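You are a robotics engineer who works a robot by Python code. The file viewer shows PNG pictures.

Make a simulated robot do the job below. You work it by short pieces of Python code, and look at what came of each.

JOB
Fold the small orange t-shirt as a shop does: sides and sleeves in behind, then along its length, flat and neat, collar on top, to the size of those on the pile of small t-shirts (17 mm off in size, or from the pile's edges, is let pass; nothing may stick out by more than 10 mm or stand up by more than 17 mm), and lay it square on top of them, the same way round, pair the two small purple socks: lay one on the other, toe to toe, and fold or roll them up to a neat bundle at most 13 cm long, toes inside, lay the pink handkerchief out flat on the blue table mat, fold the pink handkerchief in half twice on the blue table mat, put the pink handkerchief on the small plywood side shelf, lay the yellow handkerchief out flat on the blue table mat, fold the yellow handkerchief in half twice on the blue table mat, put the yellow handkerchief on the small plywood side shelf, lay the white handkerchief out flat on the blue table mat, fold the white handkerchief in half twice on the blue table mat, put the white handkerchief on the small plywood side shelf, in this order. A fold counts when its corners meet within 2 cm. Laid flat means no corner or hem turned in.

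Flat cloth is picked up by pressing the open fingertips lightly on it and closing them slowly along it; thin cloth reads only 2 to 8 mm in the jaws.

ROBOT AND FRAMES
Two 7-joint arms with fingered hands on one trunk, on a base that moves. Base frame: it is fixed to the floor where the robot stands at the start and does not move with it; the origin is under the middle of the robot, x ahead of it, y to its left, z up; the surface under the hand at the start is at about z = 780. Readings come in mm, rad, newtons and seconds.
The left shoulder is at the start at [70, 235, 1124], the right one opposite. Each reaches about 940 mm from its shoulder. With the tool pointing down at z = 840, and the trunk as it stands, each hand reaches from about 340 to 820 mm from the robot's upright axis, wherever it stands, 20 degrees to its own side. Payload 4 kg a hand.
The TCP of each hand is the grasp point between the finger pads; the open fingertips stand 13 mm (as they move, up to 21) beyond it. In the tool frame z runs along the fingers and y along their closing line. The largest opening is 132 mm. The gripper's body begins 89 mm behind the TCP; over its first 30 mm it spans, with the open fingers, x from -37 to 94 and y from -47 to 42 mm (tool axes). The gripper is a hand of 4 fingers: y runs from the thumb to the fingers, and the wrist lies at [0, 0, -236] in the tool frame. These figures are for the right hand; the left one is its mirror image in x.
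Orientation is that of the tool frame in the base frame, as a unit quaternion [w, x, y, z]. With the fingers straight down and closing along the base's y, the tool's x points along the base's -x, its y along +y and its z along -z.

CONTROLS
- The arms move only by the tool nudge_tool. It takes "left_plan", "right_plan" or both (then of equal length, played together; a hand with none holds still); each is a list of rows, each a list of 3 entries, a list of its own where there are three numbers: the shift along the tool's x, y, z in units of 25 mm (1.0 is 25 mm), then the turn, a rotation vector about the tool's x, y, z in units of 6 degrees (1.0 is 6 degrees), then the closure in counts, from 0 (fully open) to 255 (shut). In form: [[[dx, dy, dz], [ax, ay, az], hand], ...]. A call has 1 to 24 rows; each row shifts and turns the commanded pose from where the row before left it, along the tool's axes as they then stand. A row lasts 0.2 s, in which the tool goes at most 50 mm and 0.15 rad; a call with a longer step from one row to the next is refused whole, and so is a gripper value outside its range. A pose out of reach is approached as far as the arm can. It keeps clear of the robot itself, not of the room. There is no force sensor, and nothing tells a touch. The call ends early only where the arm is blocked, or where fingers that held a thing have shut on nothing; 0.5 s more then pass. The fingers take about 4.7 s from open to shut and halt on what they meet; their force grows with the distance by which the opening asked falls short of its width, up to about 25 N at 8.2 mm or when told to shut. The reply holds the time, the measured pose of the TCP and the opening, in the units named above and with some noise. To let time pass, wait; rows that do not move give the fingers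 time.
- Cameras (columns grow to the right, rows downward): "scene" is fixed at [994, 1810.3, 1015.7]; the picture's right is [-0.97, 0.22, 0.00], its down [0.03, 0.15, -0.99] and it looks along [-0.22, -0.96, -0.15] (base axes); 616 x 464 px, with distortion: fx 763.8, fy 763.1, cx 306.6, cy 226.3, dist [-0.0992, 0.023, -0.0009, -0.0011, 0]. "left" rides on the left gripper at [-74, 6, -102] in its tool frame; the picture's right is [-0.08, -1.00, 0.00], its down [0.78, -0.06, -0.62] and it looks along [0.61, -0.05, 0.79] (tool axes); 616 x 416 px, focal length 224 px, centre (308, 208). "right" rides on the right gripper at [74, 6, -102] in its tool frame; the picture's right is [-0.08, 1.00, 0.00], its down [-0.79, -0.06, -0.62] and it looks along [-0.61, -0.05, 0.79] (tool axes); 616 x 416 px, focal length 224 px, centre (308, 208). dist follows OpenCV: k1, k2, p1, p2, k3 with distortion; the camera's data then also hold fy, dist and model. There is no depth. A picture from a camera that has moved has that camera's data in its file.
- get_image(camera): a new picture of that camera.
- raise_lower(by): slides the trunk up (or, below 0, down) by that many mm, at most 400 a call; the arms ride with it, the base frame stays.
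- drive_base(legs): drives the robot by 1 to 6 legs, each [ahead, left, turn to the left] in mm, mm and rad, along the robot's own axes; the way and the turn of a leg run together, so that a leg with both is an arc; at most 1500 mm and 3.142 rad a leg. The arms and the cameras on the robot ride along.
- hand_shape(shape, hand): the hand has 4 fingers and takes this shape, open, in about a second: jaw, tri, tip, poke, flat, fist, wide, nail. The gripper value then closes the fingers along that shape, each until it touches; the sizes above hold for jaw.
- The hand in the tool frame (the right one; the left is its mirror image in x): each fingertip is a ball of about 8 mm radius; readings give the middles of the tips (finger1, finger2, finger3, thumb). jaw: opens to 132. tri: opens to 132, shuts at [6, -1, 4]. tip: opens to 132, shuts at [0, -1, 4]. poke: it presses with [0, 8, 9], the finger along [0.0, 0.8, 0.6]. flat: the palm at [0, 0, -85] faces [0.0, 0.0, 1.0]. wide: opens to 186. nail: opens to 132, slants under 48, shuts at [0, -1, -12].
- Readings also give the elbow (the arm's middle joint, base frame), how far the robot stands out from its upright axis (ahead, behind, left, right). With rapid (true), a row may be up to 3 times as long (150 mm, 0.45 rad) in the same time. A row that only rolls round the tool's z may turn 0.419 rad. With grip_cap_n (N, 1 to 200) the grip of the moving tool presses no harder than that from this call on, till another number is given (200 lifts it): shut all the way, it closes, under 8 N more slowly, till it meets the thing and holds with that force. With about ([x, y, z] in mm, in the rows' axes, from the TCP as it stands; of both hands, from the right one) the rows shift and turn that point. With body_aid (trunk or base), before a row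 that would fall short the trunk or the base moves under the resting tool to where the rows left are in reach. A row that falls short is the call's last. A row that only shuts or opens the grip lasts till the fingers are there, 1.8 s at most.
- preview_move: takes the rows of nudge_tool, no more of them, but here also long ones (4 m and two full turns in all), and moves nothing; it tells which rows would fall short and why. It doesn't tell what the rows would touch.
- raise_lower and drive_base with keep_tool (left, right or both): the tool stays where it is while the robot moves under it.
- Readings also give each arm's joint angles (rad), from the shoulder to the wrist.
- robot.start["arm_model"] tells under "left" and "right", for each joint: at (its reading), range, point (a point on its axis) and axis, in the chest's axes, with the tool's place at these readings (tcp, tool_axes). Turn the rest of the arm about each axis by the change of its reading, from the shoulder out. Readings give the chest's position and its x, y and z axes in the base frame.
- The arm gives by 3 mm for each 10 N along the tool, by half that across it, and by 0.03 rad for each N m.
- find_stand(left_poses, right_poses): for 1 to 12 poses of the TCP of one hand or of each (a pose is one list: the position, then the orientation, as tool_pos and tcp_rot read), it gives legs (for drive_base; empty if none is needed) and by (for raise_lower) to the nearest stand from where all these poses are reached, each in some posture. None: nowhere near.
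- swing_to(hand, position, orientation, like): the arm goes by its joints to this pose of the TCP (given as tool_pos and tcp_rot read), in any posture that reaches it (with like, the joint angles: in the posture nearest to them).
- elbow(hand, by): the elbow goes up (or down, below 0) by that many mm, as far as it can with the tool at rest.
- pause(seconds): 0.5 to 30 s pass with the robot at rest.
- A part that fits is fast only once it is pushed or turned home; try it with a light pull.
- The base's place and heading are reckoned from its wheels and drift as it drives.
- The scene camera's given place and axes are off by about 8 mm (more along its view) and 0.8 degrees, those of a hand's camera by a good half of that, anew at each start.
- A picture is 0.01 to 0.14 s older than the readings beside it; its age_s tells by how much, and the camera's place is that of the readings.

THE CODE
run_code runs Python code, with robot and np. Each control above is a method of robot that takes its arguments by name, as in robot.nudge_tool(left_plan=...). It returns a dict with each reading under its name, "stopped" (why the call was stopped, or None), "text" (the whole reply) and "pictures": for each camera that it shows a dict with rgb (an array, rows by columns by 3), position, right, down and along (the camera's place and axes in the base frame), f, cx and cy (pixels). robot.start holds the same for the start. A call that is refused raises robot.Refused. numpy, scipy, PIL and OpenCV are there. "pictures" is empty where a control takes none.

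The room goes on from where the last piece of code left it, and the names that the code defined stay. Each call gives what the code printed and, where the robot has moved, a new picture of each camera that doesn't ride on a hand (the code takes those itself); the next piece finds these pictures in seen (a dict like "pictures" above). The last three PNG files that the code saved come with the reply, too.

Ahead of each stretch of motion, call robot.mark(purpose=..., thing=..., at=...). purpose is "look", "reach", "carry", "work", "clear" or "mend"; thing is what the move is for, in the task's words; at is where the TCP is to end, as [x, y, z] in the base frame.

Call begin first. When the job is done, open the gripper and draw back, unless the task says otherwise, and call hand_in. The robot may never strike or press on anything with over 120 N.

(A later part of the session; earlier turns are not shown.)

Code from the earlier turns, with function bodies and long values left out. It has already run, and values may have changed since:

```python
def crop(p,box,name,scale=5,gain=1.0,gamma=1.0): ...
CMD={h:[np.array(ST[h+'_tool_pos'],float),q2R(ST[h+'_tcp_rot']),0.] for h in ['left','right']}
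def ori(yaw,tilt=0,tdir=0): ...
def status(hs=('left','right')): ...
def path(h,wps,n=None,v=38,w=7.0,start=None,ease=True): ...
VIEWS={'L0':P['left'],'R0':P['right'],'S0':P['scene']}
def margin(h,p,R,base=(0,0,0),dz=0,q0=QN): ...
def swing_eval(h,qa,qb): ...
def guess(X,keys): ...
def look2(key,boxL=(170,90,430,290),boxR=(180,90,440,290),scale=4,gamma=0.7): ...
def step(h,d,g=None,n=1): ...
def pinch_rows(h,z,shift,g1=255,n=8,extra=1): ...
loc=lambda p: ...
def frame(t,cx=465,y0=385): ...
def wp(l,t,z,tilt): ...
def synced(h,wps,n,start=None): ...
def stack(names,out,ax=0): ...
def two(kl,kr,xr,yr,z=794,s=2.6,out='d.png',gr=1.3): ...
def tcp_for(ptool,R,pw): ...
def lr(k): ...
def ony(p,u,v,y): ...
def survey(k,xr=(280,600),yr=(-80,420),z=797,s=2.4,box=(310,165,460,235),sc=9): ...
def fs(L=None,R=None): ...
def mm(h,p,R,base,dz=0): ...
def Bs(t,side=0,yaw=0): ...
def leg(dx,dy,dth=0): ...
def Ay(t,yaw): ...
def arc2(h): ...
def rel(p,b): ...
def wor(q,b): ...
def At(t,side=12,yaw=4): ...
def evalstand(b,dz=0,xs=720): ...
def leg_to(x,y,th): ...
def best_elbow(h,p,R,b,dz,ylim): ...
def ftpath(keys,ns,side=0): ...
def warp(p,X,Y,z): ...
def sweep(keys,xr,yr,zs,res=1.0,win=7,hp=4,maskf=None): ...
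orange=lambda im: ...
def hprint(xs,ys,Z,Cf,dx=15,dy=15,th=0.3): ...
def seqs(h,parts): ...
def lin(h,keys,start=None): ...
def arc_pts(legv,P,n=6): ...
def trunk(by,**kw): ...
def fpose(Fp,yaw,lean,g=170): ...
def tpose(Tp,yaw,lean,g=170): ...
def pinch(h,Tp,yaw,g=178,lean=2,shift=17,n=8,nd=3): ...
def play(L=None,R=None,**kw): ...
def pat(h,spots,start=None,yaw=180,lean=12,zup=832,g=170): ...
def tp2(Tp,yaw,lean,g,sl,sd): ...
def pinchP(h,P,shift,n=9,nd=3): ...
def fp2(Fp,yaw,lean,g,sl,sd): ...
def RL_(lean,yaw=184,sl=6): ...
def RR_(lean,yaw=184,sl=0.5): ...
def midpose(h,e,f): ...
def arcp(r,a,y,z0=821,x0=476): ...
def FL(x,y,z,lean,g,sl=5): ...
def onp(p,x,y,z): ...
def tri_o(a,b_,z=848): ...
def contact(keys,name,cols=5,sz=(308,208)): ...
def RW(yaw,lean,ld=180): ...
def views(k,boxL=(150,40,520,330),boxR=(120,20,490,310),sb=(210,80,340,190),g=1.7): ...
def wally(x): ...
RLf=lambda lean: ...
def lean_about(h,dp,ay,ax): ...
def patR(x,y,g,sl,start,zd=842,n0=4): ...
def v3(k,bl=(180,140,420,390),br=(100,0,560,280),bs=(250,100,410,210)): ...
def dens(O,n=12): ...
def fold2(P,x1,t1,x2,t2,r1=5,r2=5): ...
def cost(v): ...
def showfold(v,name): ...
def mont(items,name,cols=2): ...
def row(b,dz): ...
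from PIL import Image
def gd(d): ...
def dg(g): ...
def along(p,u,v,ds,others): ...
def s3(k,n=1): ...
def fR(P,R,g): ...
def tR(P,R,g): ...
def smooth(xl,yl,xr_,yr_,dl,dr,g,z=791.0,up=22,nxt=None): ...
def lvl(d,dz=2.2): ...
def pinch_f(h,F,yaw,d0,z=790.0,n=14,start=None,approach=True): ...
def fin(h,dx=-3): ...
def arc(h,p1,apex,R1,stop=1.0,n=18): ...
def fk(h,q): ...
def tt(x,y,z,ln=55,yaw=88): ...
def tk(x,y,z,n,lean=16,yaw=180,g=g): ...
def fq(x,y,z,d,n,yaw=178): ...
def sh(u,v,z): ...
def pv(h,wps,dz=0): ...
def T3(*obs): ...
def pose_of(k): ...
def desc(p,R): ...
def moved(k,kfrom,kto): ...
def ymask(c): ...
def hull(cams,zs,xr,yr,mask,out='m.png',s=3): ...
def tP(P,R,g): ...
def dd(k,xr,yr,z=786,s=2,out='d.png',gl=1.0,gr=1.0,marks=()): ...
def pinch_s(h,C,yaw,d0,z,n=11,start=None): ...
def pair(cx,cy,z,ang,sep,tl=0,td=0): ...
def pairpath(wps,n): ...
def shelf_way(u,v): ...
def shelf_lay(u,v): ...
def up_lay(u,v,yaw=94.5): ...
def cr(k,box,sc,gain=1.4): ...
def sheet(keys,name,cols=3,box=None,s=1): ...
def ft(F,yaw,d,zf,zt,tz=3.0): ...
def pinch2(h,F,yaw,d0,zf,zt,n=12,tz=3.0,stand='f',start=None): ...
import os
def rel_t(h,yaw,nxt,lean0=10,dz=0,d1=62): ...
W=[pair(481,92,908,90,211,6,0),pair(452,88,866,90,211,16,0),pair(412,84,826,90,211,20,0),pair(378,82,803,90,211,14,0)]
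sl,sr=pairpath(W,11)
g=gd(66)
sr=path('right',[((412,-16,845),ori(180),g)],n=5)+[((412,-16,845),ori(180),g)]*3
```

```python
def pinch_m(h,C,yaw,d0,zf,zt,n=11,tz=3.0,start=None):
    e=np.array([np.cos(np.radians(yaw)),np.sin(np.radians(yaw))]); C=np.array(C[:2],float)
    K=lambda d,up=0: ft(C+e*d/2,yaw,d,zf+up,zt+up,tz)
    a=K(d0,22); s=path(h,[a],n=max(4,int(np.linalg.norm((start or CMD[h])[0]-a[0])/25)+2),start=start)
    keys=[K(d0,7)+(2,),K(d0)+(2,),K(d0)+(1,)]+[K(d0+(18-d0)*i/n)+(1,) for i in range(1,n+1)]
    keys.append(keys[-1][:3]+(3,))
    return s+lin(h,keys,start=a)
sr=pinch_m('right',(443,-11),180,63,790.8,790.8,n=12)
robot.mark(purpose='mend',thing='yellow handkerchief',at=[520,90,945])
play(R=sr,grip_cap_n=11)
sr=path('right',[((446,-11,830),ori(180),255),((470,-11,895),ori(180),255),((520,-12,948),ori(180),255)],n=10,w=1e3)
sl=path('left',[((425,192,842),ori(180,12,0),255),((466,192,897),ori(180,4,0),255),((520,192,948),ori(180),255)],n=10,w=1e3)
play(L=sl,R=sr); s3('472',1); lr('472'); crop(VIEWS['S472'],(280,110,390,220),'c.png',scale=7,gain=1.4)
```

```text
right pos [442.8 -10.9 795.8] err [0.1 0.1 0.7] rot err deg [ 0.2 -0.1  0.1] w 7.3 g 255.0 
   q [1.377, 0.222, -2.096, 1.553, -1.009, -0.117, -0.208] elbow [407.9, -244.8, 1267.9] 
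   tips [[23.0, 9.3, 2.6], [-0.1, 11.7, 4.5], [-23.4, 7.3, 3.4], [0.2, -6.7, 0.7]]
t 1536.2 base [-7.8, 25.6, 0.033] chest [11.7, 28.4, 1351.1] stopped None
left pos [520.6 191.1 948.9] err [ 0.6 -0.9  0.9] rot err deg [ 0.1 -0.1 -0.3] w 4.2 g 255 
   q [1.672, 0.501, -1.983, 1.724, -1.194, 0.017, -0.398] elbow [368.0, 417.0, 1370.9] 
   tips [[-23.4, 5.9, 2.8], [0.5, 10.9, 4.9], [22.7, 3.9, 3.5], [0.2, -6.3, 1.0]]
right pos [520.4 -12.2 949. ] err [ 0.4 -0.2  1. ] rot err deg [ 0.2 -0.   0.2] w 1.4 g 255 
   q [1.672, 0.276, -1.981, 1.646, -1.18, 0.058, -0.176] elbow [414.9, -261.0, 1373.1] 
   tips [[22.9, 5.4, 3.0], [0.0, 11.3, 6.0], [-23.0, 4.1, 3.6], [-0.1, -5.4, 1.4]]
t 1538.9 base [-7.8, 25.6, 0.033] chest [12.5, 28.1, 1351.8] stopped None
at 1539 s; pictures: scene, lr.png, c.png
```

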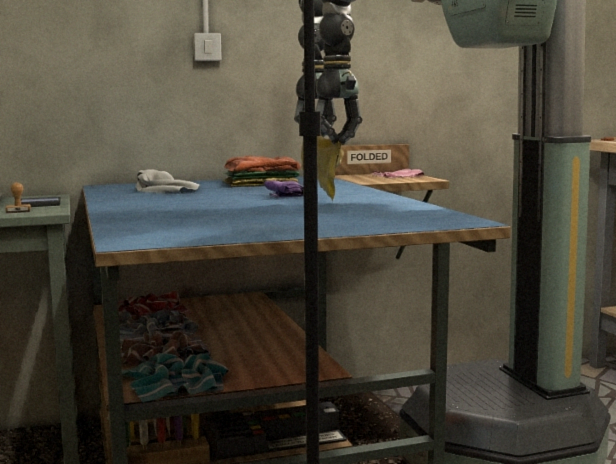

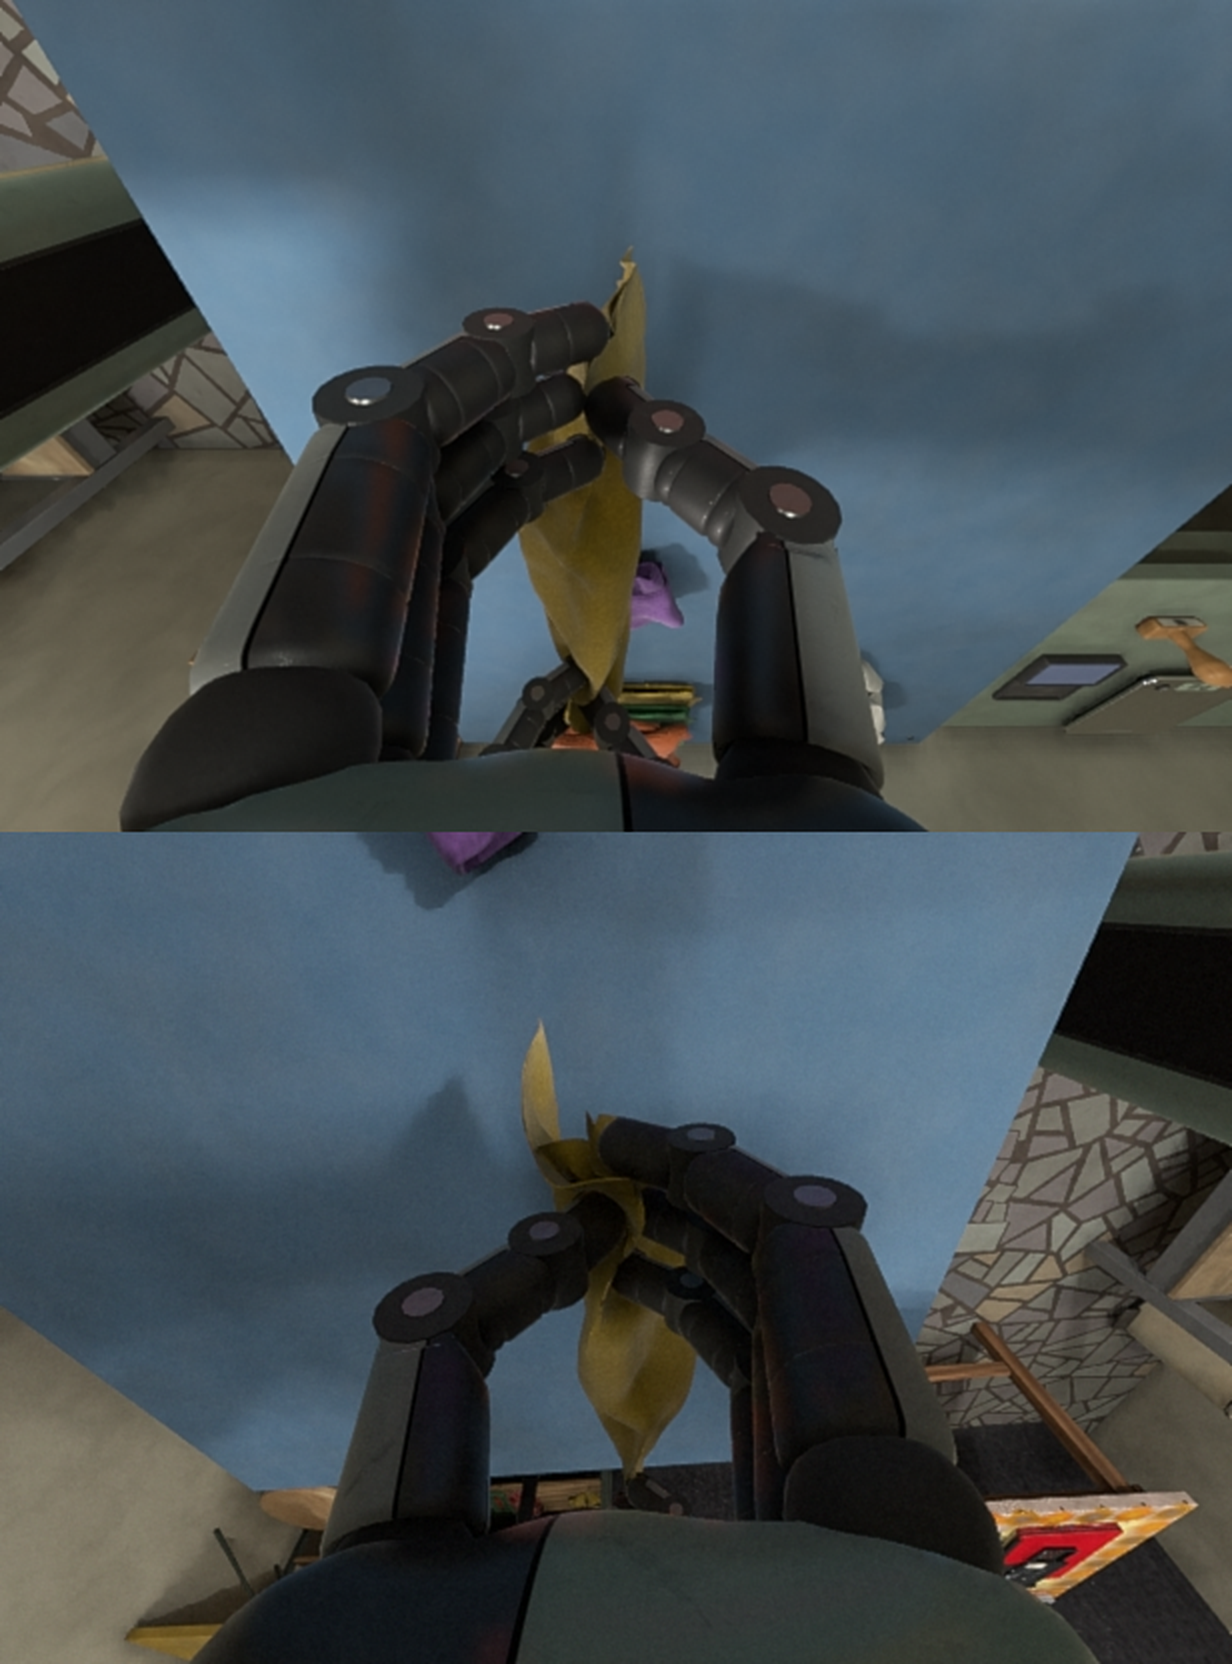

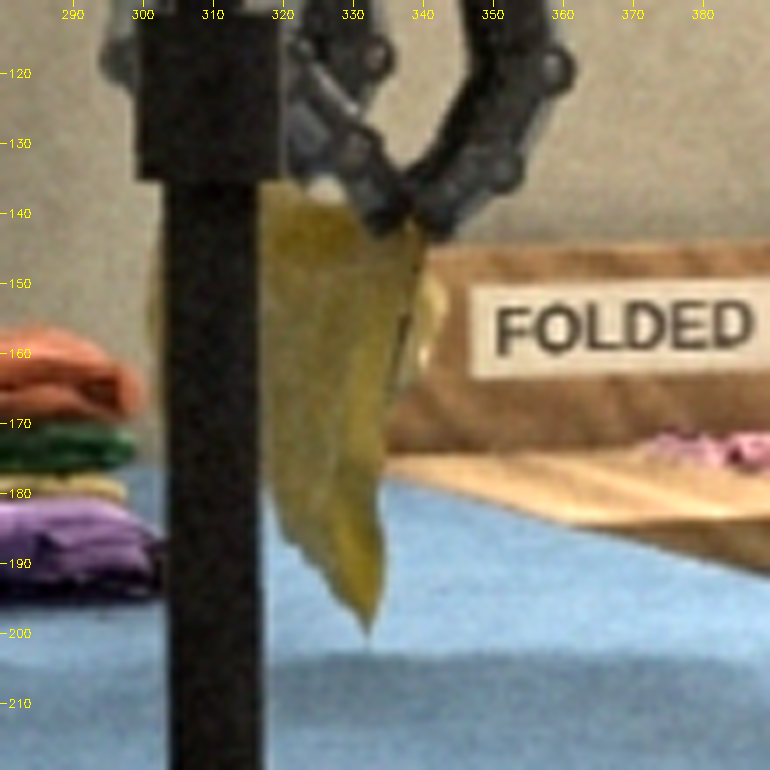

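```python
s3('473',1)
crop(VIEWS['R473'],(245,80,365,330),'c.png',scale=5,gain=1.7)
crop(VIEWS['L473'],(245,110,345,380),'e.png',scale=5,gain=1.4)
def side(a,b,o):
    a_=np.array(Image.open(a));b_=np.array(Image.open(b));h=max(a_.shape[0],b_.shape[0])
    os.remove(a); os.remove(b)
    Image.fromarray(np.hstack([np.pad(a_,((0,h-a_.shape[0]),(0,0),(0,0))),np.pad(b_,((0,h-b_.shape[0]),(0,0),(0,0)))])).save(o)
side('c.png','e.png','c.png'); status()
```

```text
left pos [520.6 191.1 948.9] err [ 0.6 -0.9  0.9] rot err deg [ 0.1 -0.1 -0.3] w 4.2 g 255 
   q [1.672, 0.501, -1.983, 1.724, -1.194, 0.017, -0.398] elbow [368.0, 417.0, 1370.9] 
   tips [[-23.4, 5.9, 2.8], [0.5, 10.9, 4.9], [22.7, 3.9, 3.5], [0.2, -6.3, 1.0]]
right pos [520.4 -12.2 949. ] err [ 0.4 -0.2  1. ] rot err deg [ 0.2 -0.   0.2] w 1.4 g 255 
   q [1.672, 0.276, -1.981, 1.646, -1.18, 0.058, -0.176] elbow [414.9, -261.0, 1373.1] 
   tips [[22.9, 5.4, 3.0], [0.0, 11.3, 6.0], [-23.0, 4.1, 3.6], [-0.1, -5.4, 1.4]]
t 1538.9 base [-7.8, 25.6, 0.033] chest [12.5, 28.1, 1351.8] stopped None
at 1539 s; pictures: c.png
```

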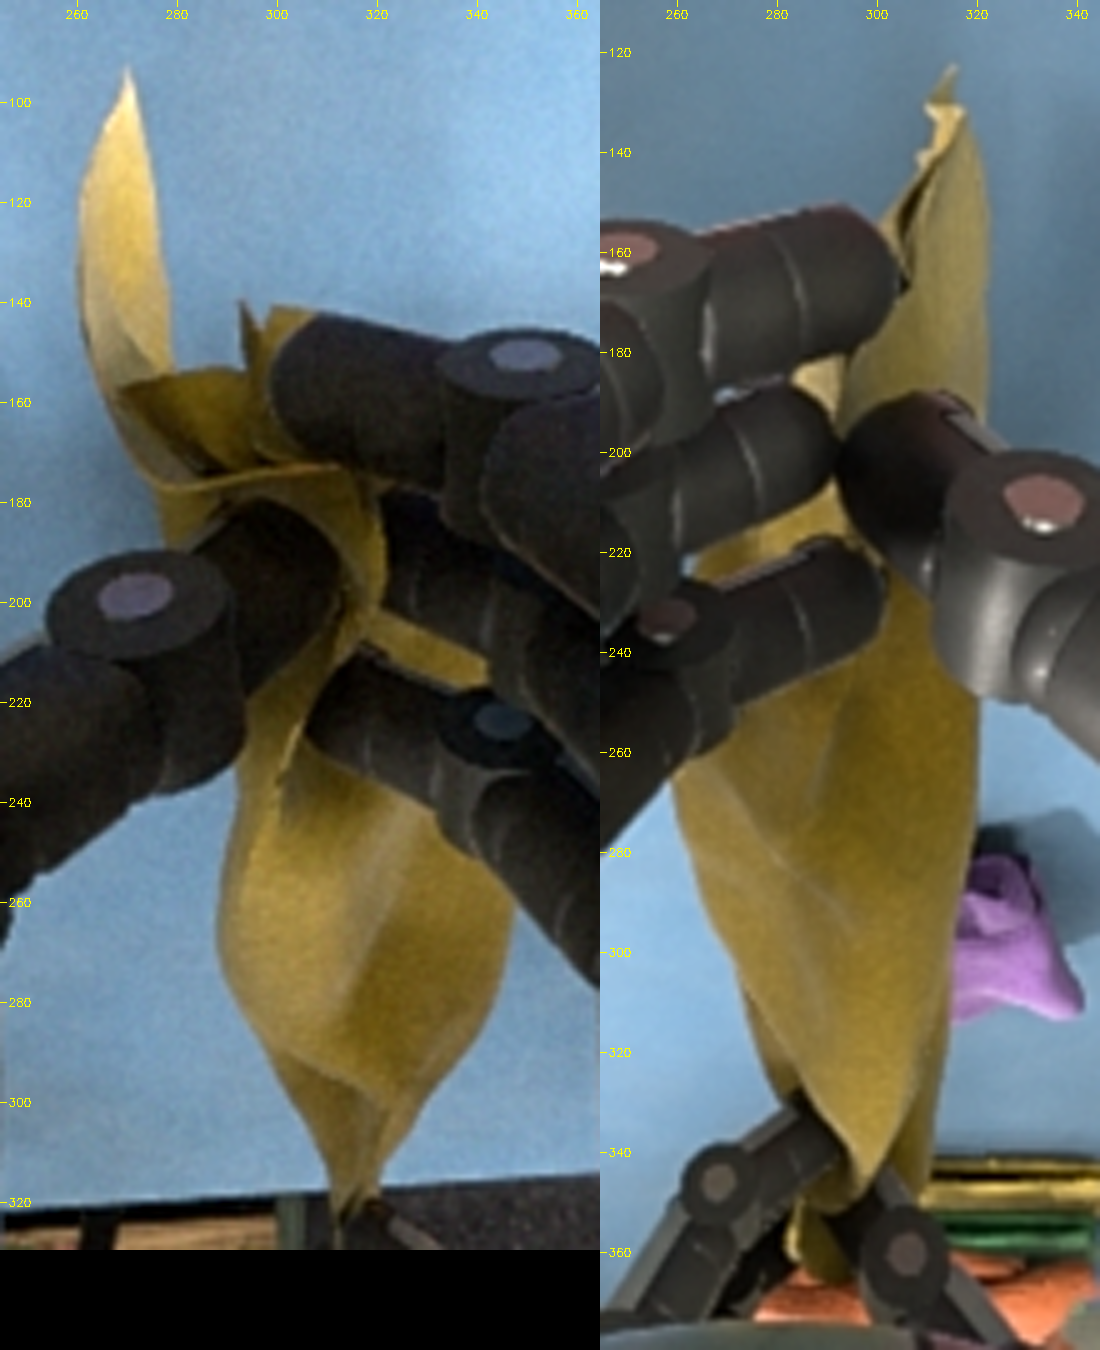

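```python
W=[pair(502,90,927,90,204,8,0),pair(450,90,880,90,204,16,0),pair(400,90,835,90,204,18,0),pair(362,90,804,90,204,12,0)]
sl,sr=pairpath(W,13)
robot.mark(purpose='mend',thing='yellow handkerchief',at=[362,90,804])
play(L=sl,R=sr,quiet=True)
sl=rel_t('left',180,[((420,192,875),ori(180),gd(62))],lean0=12,dz=2); sr=rel_t('right',180,[((420,-12,875),ori(180),gd(62))],lean0=12,dz=2)
play(L=sl,R=sr); s3('474',1); lr('474'); dd('474',(310,540),(-90,260),z=786,s=2.5)
```

```text
left pos [420.6 191.3 875.9] err [ 0.6 -0.7  0.9] rot err deg [0.  0.2 0. ] w 44.1 g 170.00000000000003 
   q [1.524, 0.564, -2.051, 1.962, -1.108, -0.234, -0.251] elbow [357.0, 438.0, 1322.2] 
   tips [[-22.5, 30.2, 4.8], [0.0, 30.4, 4.7], [23.6, 29.4, 4.9], [-0.4, -32.5, 4.1]]
right pos [420.7 -11.8 875.9] err [0.7 0.2 0.9] rot err deg [ 0.2 -0.1  0.1] w 43.0 g 170.00000000000003 
   q [1.524, 0.288, -2.04, 1.869, -1.112, -0.197, 0.01] elbow [413.9, -266.0, 1320.1] 
   tips [[23.3, 29.6, 6.1], [-0.4, 29.8, 5.2], [-23.2, 30.0, 5.2], [0.4, -31.9, 3.3]]
t 1546.6 base [-7.8, 25.6, 0.033] chest [12.3, 28.1, 1351.9] stopped None
at 1547 s; pictures: scene, lr.png, d.png
```

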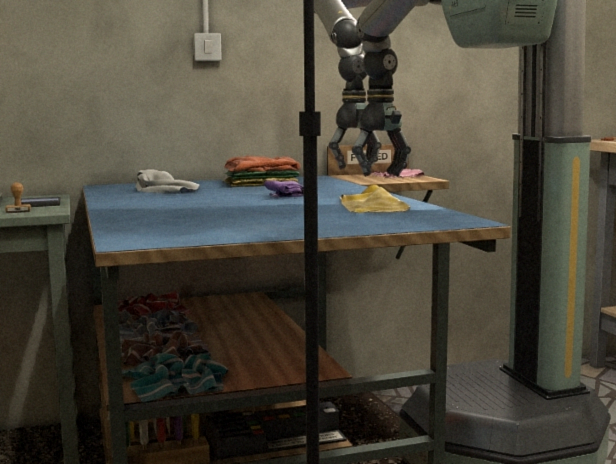

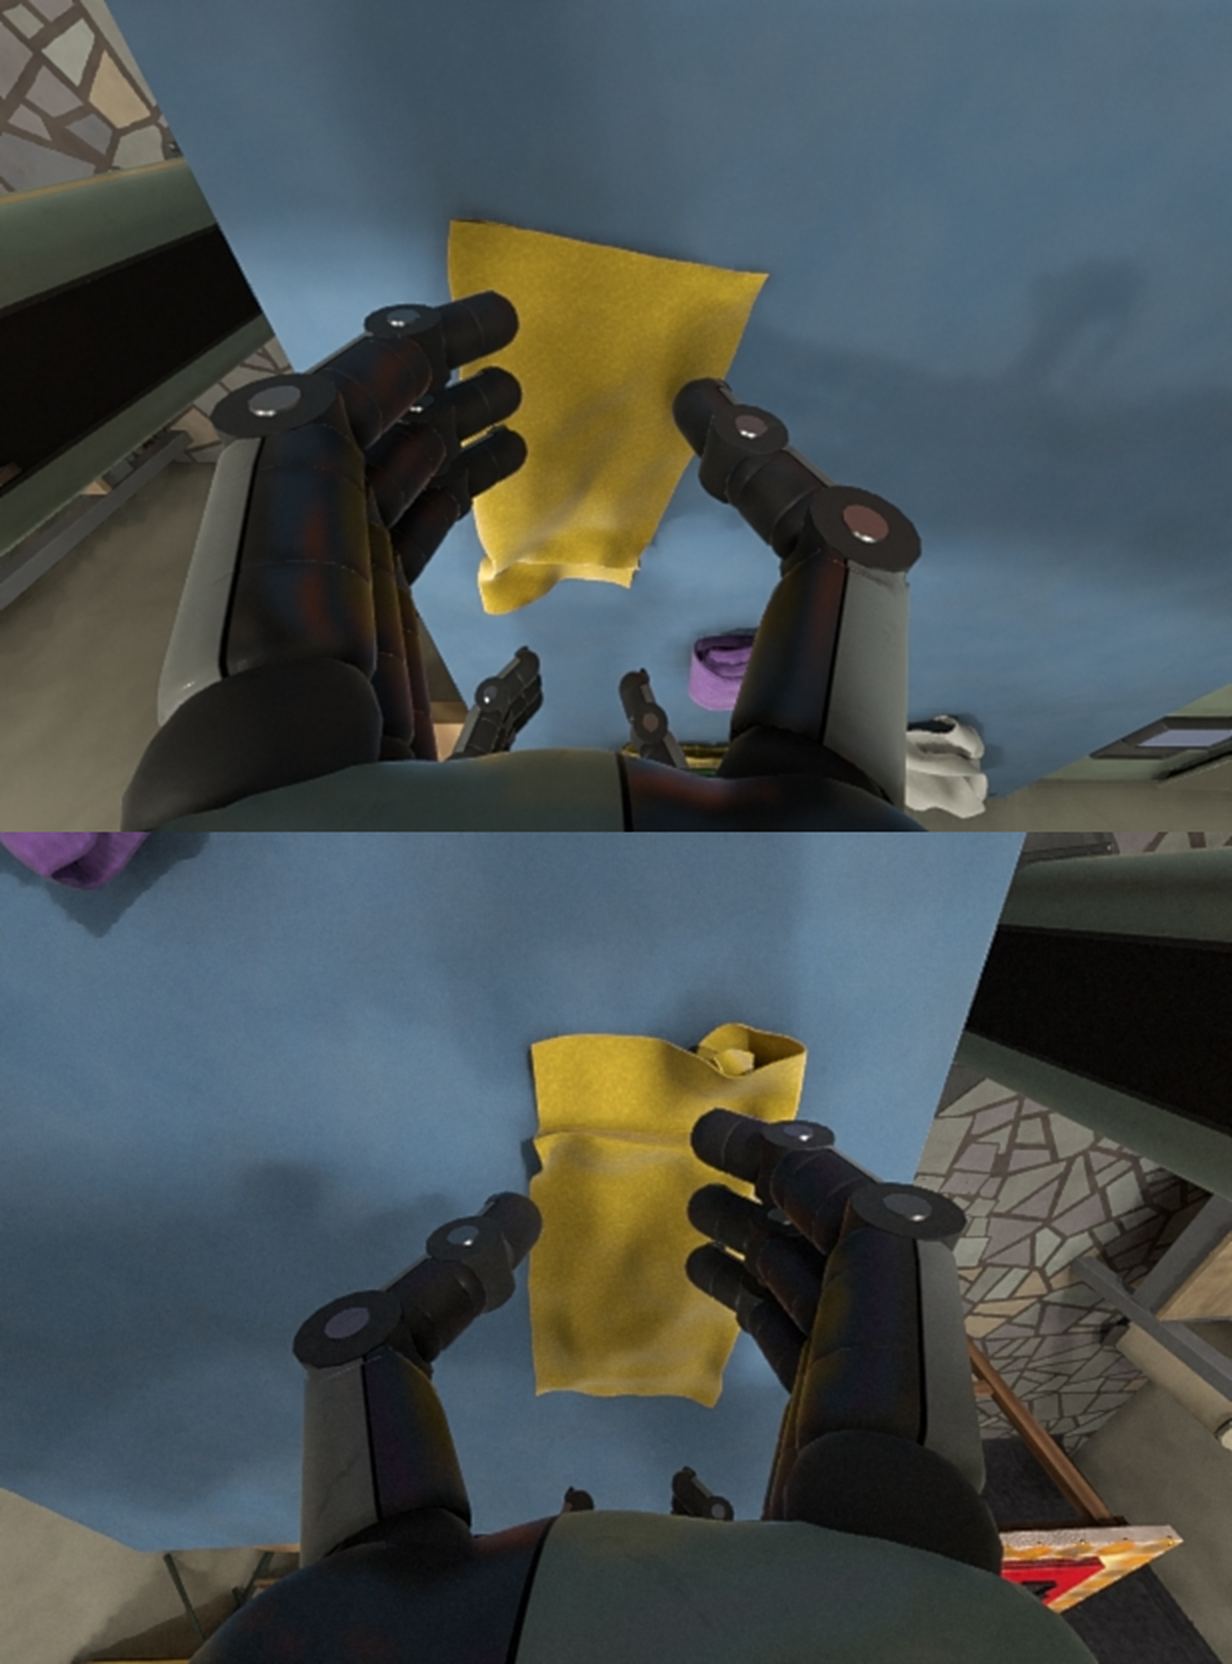

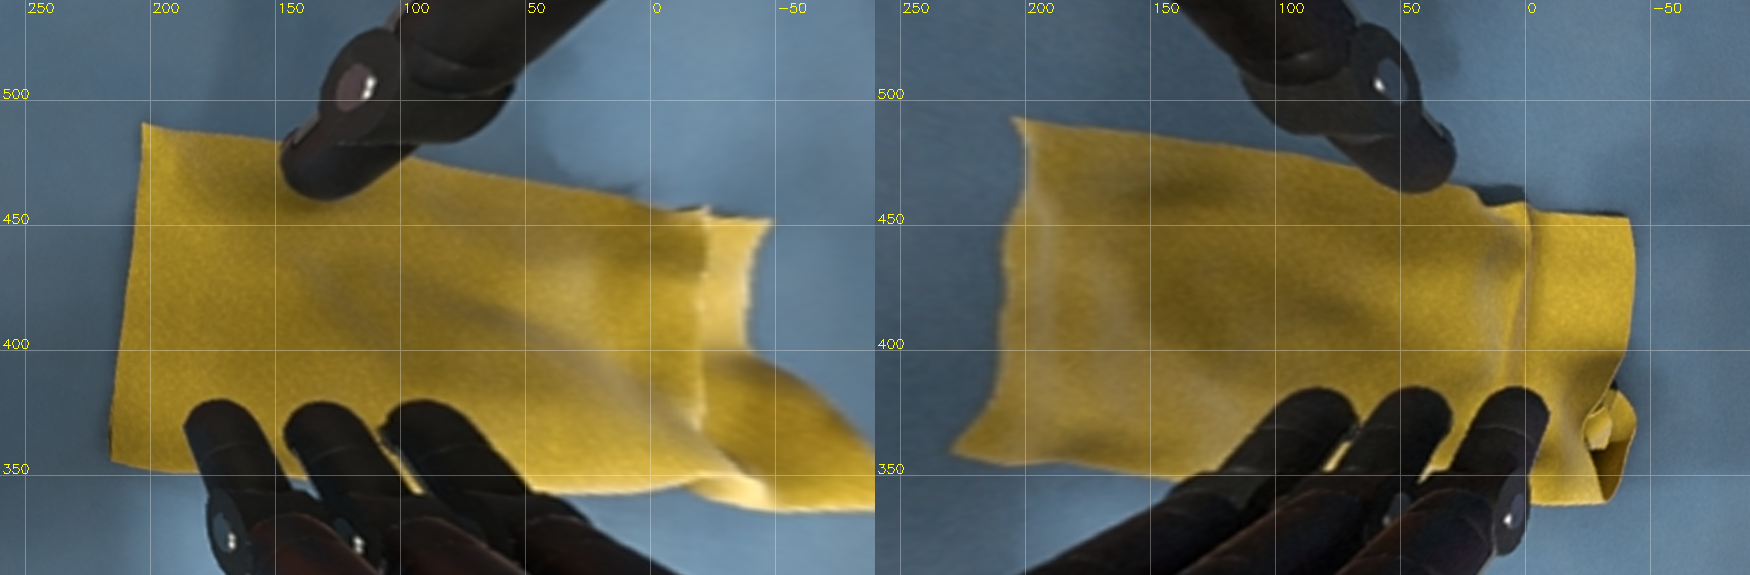

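```python
sl=pinch2('left',(418,190),172,61,791.6,791.6,n=12,tz=3.2)
sr=pinch2('right',(405,-23),180,66,790.6,790.0,n=12,tz=2.8)
robot.mark(purpose='mend',thing='yellow handkerchief',at=[420,83,796])
play(L=sl,R=sr,grip_cap_n=11)
PL=CMD['left'][0]; PR=CMD['right'][0]
sl=path('left',[(PL+[0,0,20],ori(173),255),(PL+[2,0,55],ori(176),255)],n=5); sr=path('right',[(PR+[0,0,20],ori(180),255),(PR+[6,0,55],ori(180),255)],n=5)
play(L=sl,R=sr); s3('475',1); lr('475')
```

```text
left pos [427.4 188.5 797. ] err [ 0.9 -0.3  1. ] rot err deg [-0.2 -0.1 -0.1] w 2.4 g 255.0 
   q [1.396, 0.464, -2.124, 1.709, -0.988, -0.19, -0.525] elbow [366.0, 407.0, 1277.0] 
   tips [[-23.0, 4.2, 2.5], [-0.7, 11.1, 4.5], [22.6, 5.7, 3.6], [-0.3, -6.6, 0.8]]
right pos [414.1 -22.7 795.1] err [0.3 0.3 0.4] rot err deg [ 0.2 -0.2  0.1] w 5.2 g 255.0 
   q [1.379, 0.258, -2.114, 1.642, -1.004, -0.134, -0.168] elbow [407.2, -257.0, 1268.0] 
   tips [[23.1, 5.0, 3.4], [0.4, 11.6, 4.9], [-22.9, 6.7, 3.4], [-0.1, -6.5, 0.4]]
t 1551.6 base [-7.7, 25.6, 0.033] chest [12.1, 28.1, 1350.5] stopped None
left pos [429.  188.  851.2] err [ 0.5 -0.8  0.2] rot err deg [-0.2  0.   0.1] w 1.8 g 255 
   q [1.494, 0.529, -2.087, 1.887, -1.049, -0.241, -0.36] elbow [360.9, 427.1, 1309.9] 
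   tips [[-22.5, 2.1, 2.3], [0.0, 12.5, 6.6], [23.2, 4.4, 2.6], [0.3, -4.6, 0.8]]
right pos [419.4 -22.8 850.4] err [-0.4  0.2  0.7] rot err deg [ 0.1 -0.1  0.1] w 0.3 g 255 
   q [1.489, 0.297, -2.086, 1.84, -1.065, -0.229, -0.03] elbow [412.0, -269.9, 1307.0] 
   tips [[23.4, 3.3, 2.9], [-0.8, 11.5, 5.7], [-23.5, 3.4, 2.7], [-0.1, -6.5, 0.4]]
t 1553.5 base [-7.8, 25.6, 0.033] chest [12.1, 28.3, 1350.7] stopped None
at 1555 s; pictures: scene, lr.png
```

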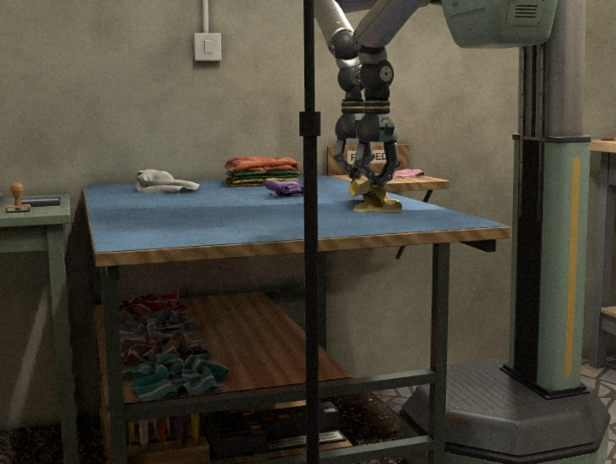

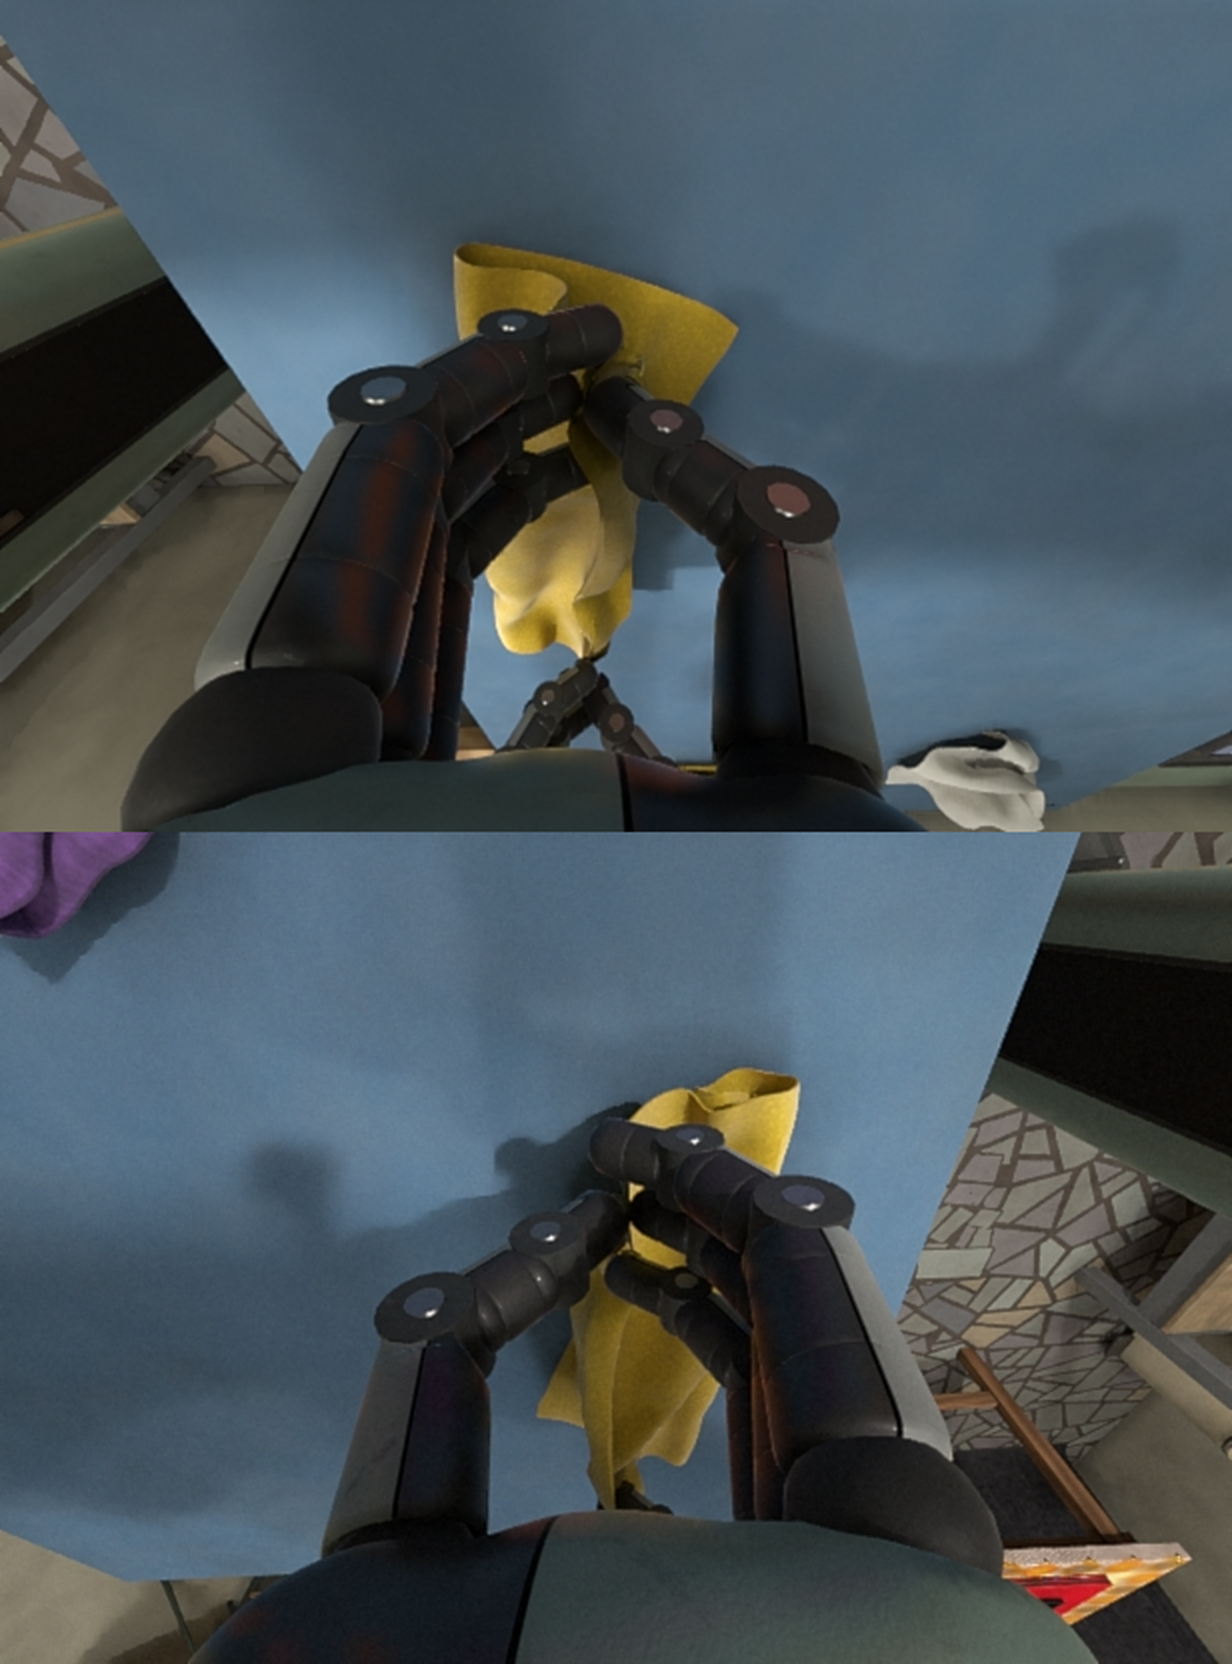

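```python
crop(VIEWS['R475'],(270,120,370,260),'c.png',scale=7,gain=1.7)
W=[pair(428,85,930,89,212),pair(455,88,1020,90,213),pair(505,90,1082,90,214)]
sl,sr=pairpath(W,12)
robot.mark(purpose='mend',thing='yellow handkerchief',at=[505,90,1082])
play(L=sl,R=sr); s3('476',1); lr('476'); crop(VIEWS['S476'],(280,60,390,220),'e.png',scale=6,gain=1.4); side('c.png','e.png','c.png')
```

```text
left pos [ 505.7  197.1 1082.7] err [0.7 0.1 0.7] rot err deg [ 0.1 -0.1 -0.2] w 1.0 g 255 
   q [2.018, 0.543, -2.011, 1.901, -1.26, 0.281, -0.29] elbow [336.9, 430.1, 1472.9] 
   tips [[-22.5, 2.1, 2.3], [0.0, 12.5, 6.6], [22.1, 2.5, 2.7], [0.3, -4.6, 0.8]]
right pos [ 504.7  -16.7 1083. ] err [-0.3  0.3  1. ] rot err deg [-0.  -0.2  0.2] w 0.0 g 255 
   q [2.002, 0.318, -1.97, 1.833, -1.216, 0.312, -0.051] elbow [387.1, -275.8, 1481.1] 
   tips [[22.2, 0.0, 2.7], [0.1, 12.4, 6.7], [-22.8, 0.7, 3.4], [-0.3, -4.9, 1.9]]
t 1558.9 base [-7.8, 25.6, 0.033] chest [12.4, 28.3, 1350.7] stopped None
at 1561 s; pictures: scene, lr.png, c.png
```

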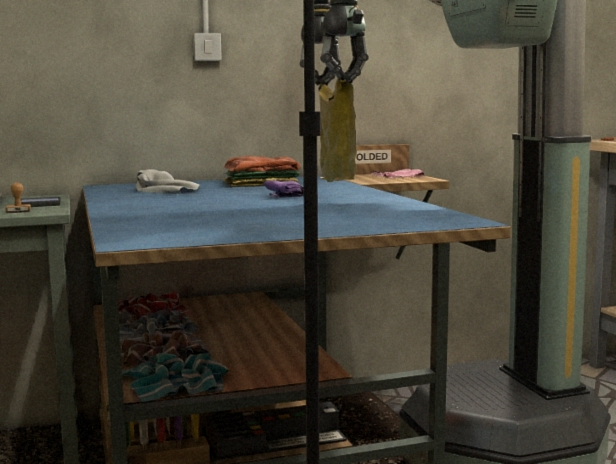

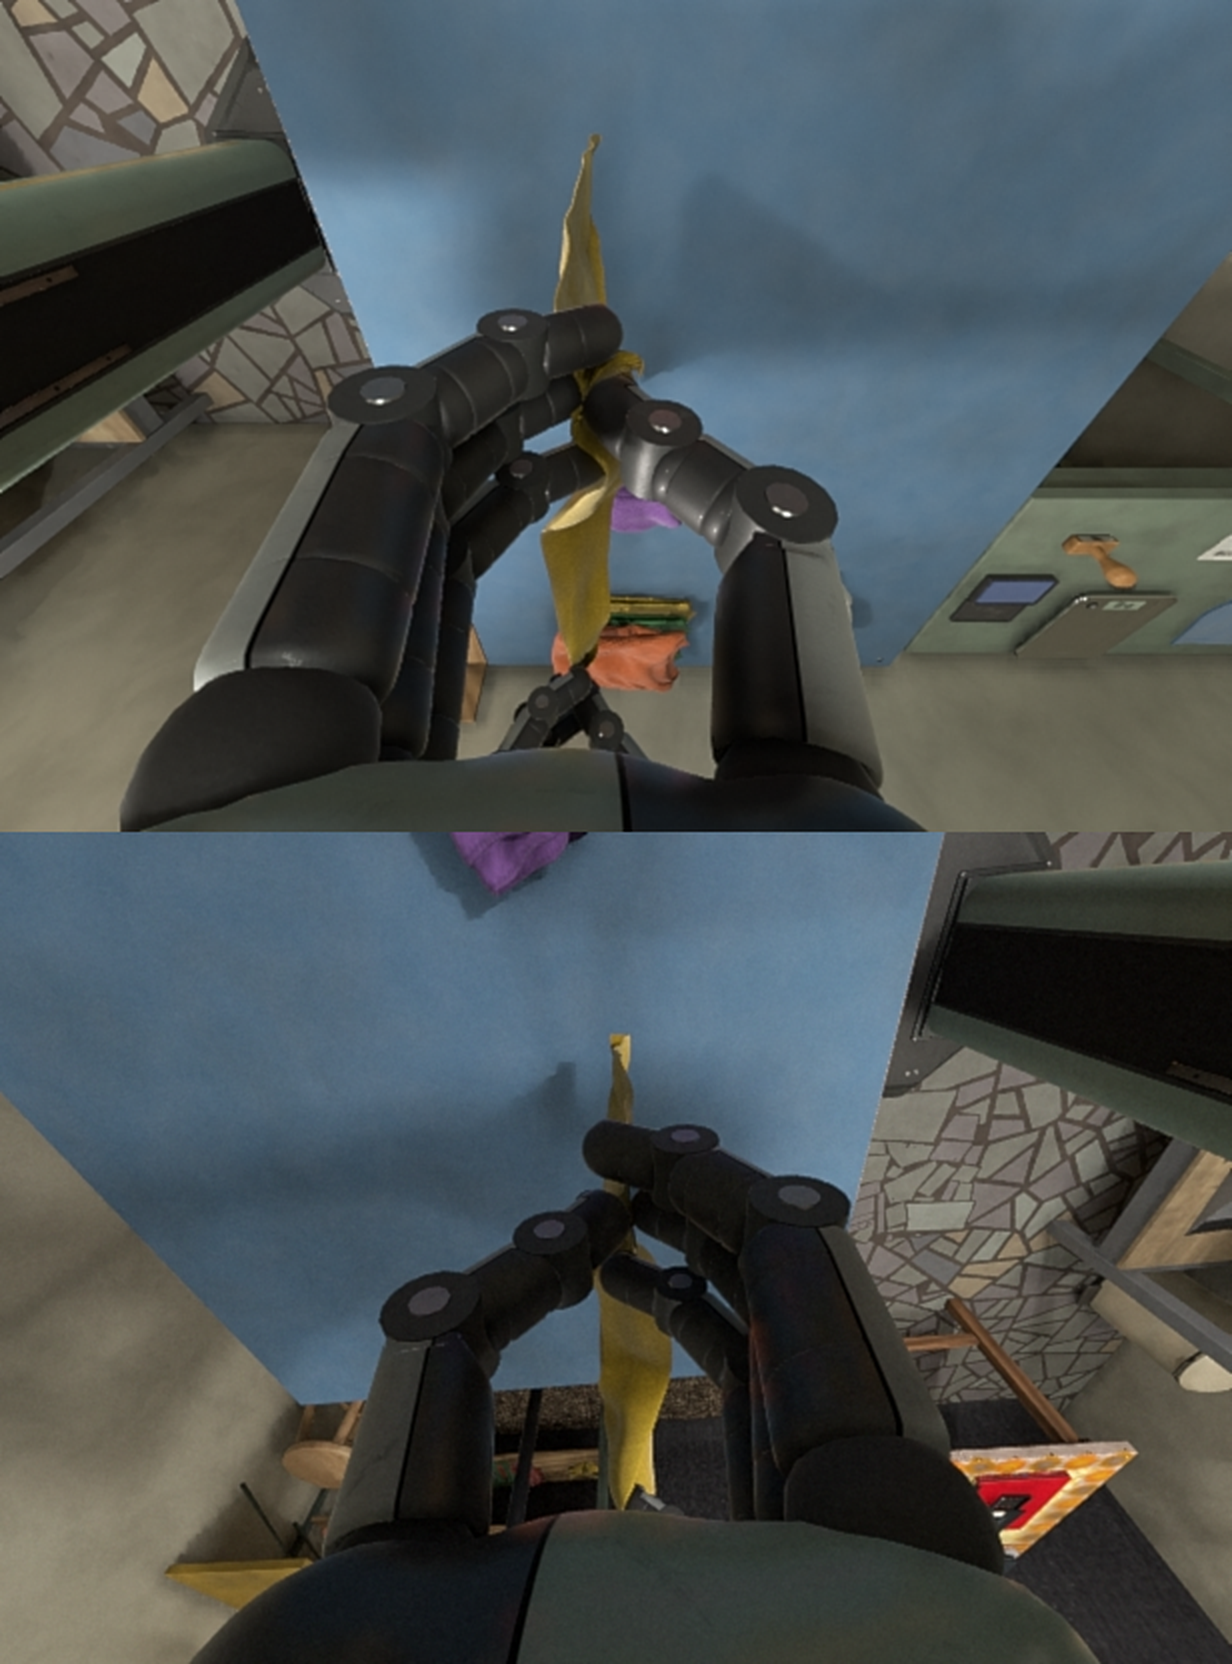

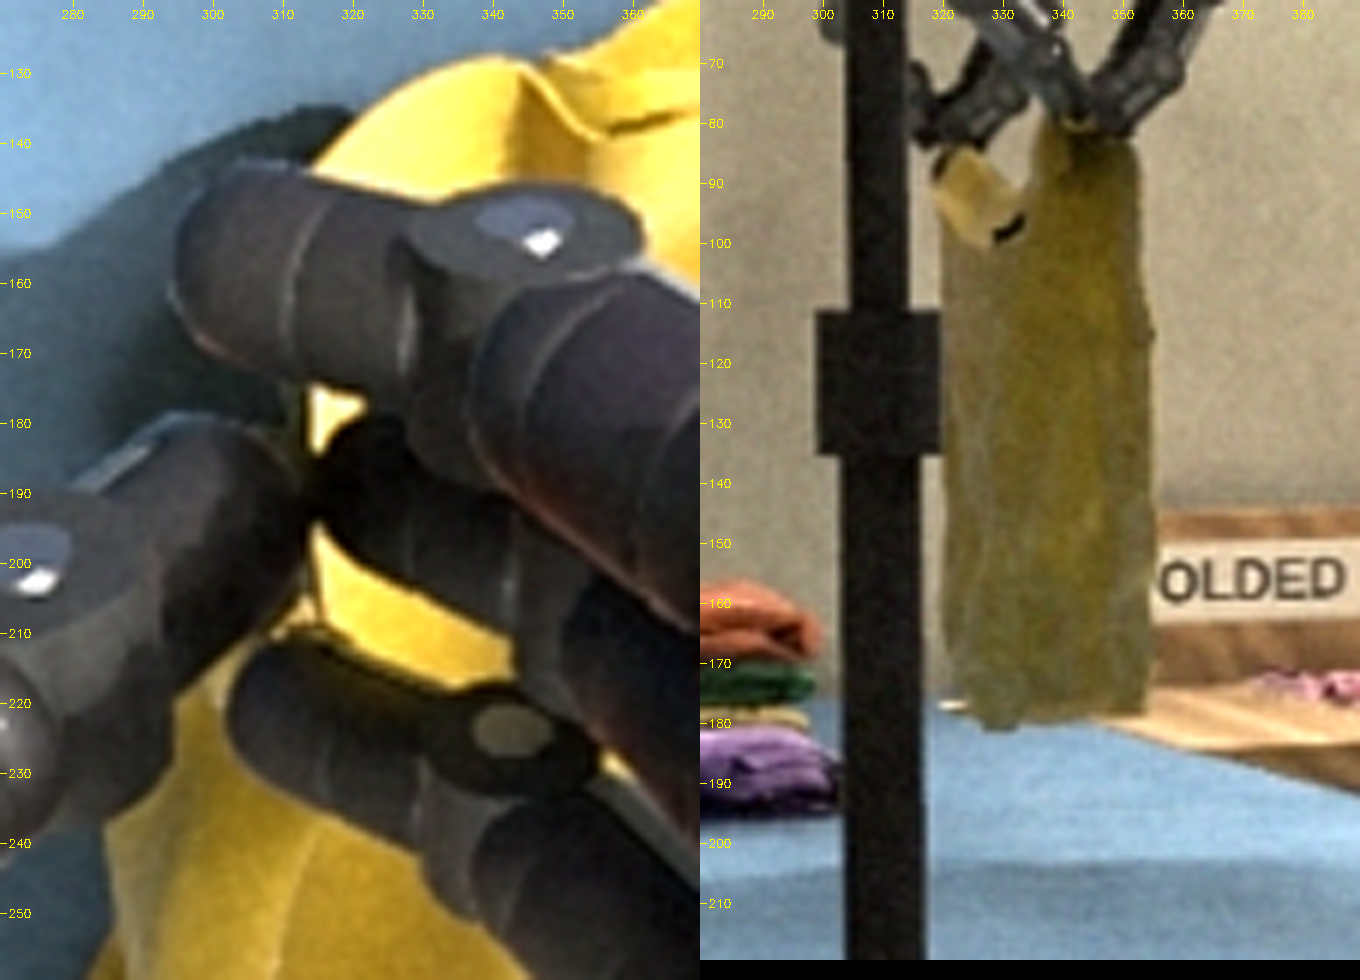

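```python
W=[pair(420,92,1078,90,217),pair(348,94,1058,90,220)]
sl,sr=pairpath(W,8)
sl+=[sl[-1]]*2; sr+=[sr[-1]]*2
robot.mark(purpose='work',thing='yellow handkerchief',at=[618,95,803])
play(L=sl,R=sr,quiet=True)
W=[pair(368,95,1034,90,220,4,180),pair(455,95,952,90,220,10,180),pair(545,95,868,90,220,12,180),pair(596,95,822,90,220,10,180),pair(620,95,803,90,220,6,180)]
sl,sr=pairpath(W,17)
play(L=sl,R=sr); s3('477',1); lr('477'); dd('477',(320,700),(-100,290),z=786,s=2)
```

```text
left pos [620.1 204.7 803.8] err [ 0.1 -0.3  0.8] rot err deg [-0.   0.3 -0.3] w 1.0 g 255 
   q [1.368, 0.073, -2.222, 0.688, -1.037, 0.41, -0.846] elbow [392.3, 276.9, 1261.1] 
   tips [[-22.5, 2.1, 2.3], [0.0, 12.5, 6.6], [22.1, 2.5, 2.7], [0.3, -4.6, 0.8]]
right pos [619.8 -14.  804.4] err [-0.2  1.   1.4] rot err deg [-0.4  0.6  0.2] w 0.0 g 255 
   q [1.365, -0.147, -2.391, 0.595, -0.958, 0.562, -0.569] elbow [397.0, -123.2, 1257.9] 
   tips [[22.2, 0.0, 2.7], [0.1, 12.4, 6.7], [-22.8, 0.7, 3.4], [-0.2, -4.5, 1.6]]
t 1569.5 base [-7.7, 25.6, 0.033] chest [13.5, 28.4, 1351.3] stopped None
at 1570 s; pictures: scene, lr.png, d.png
```

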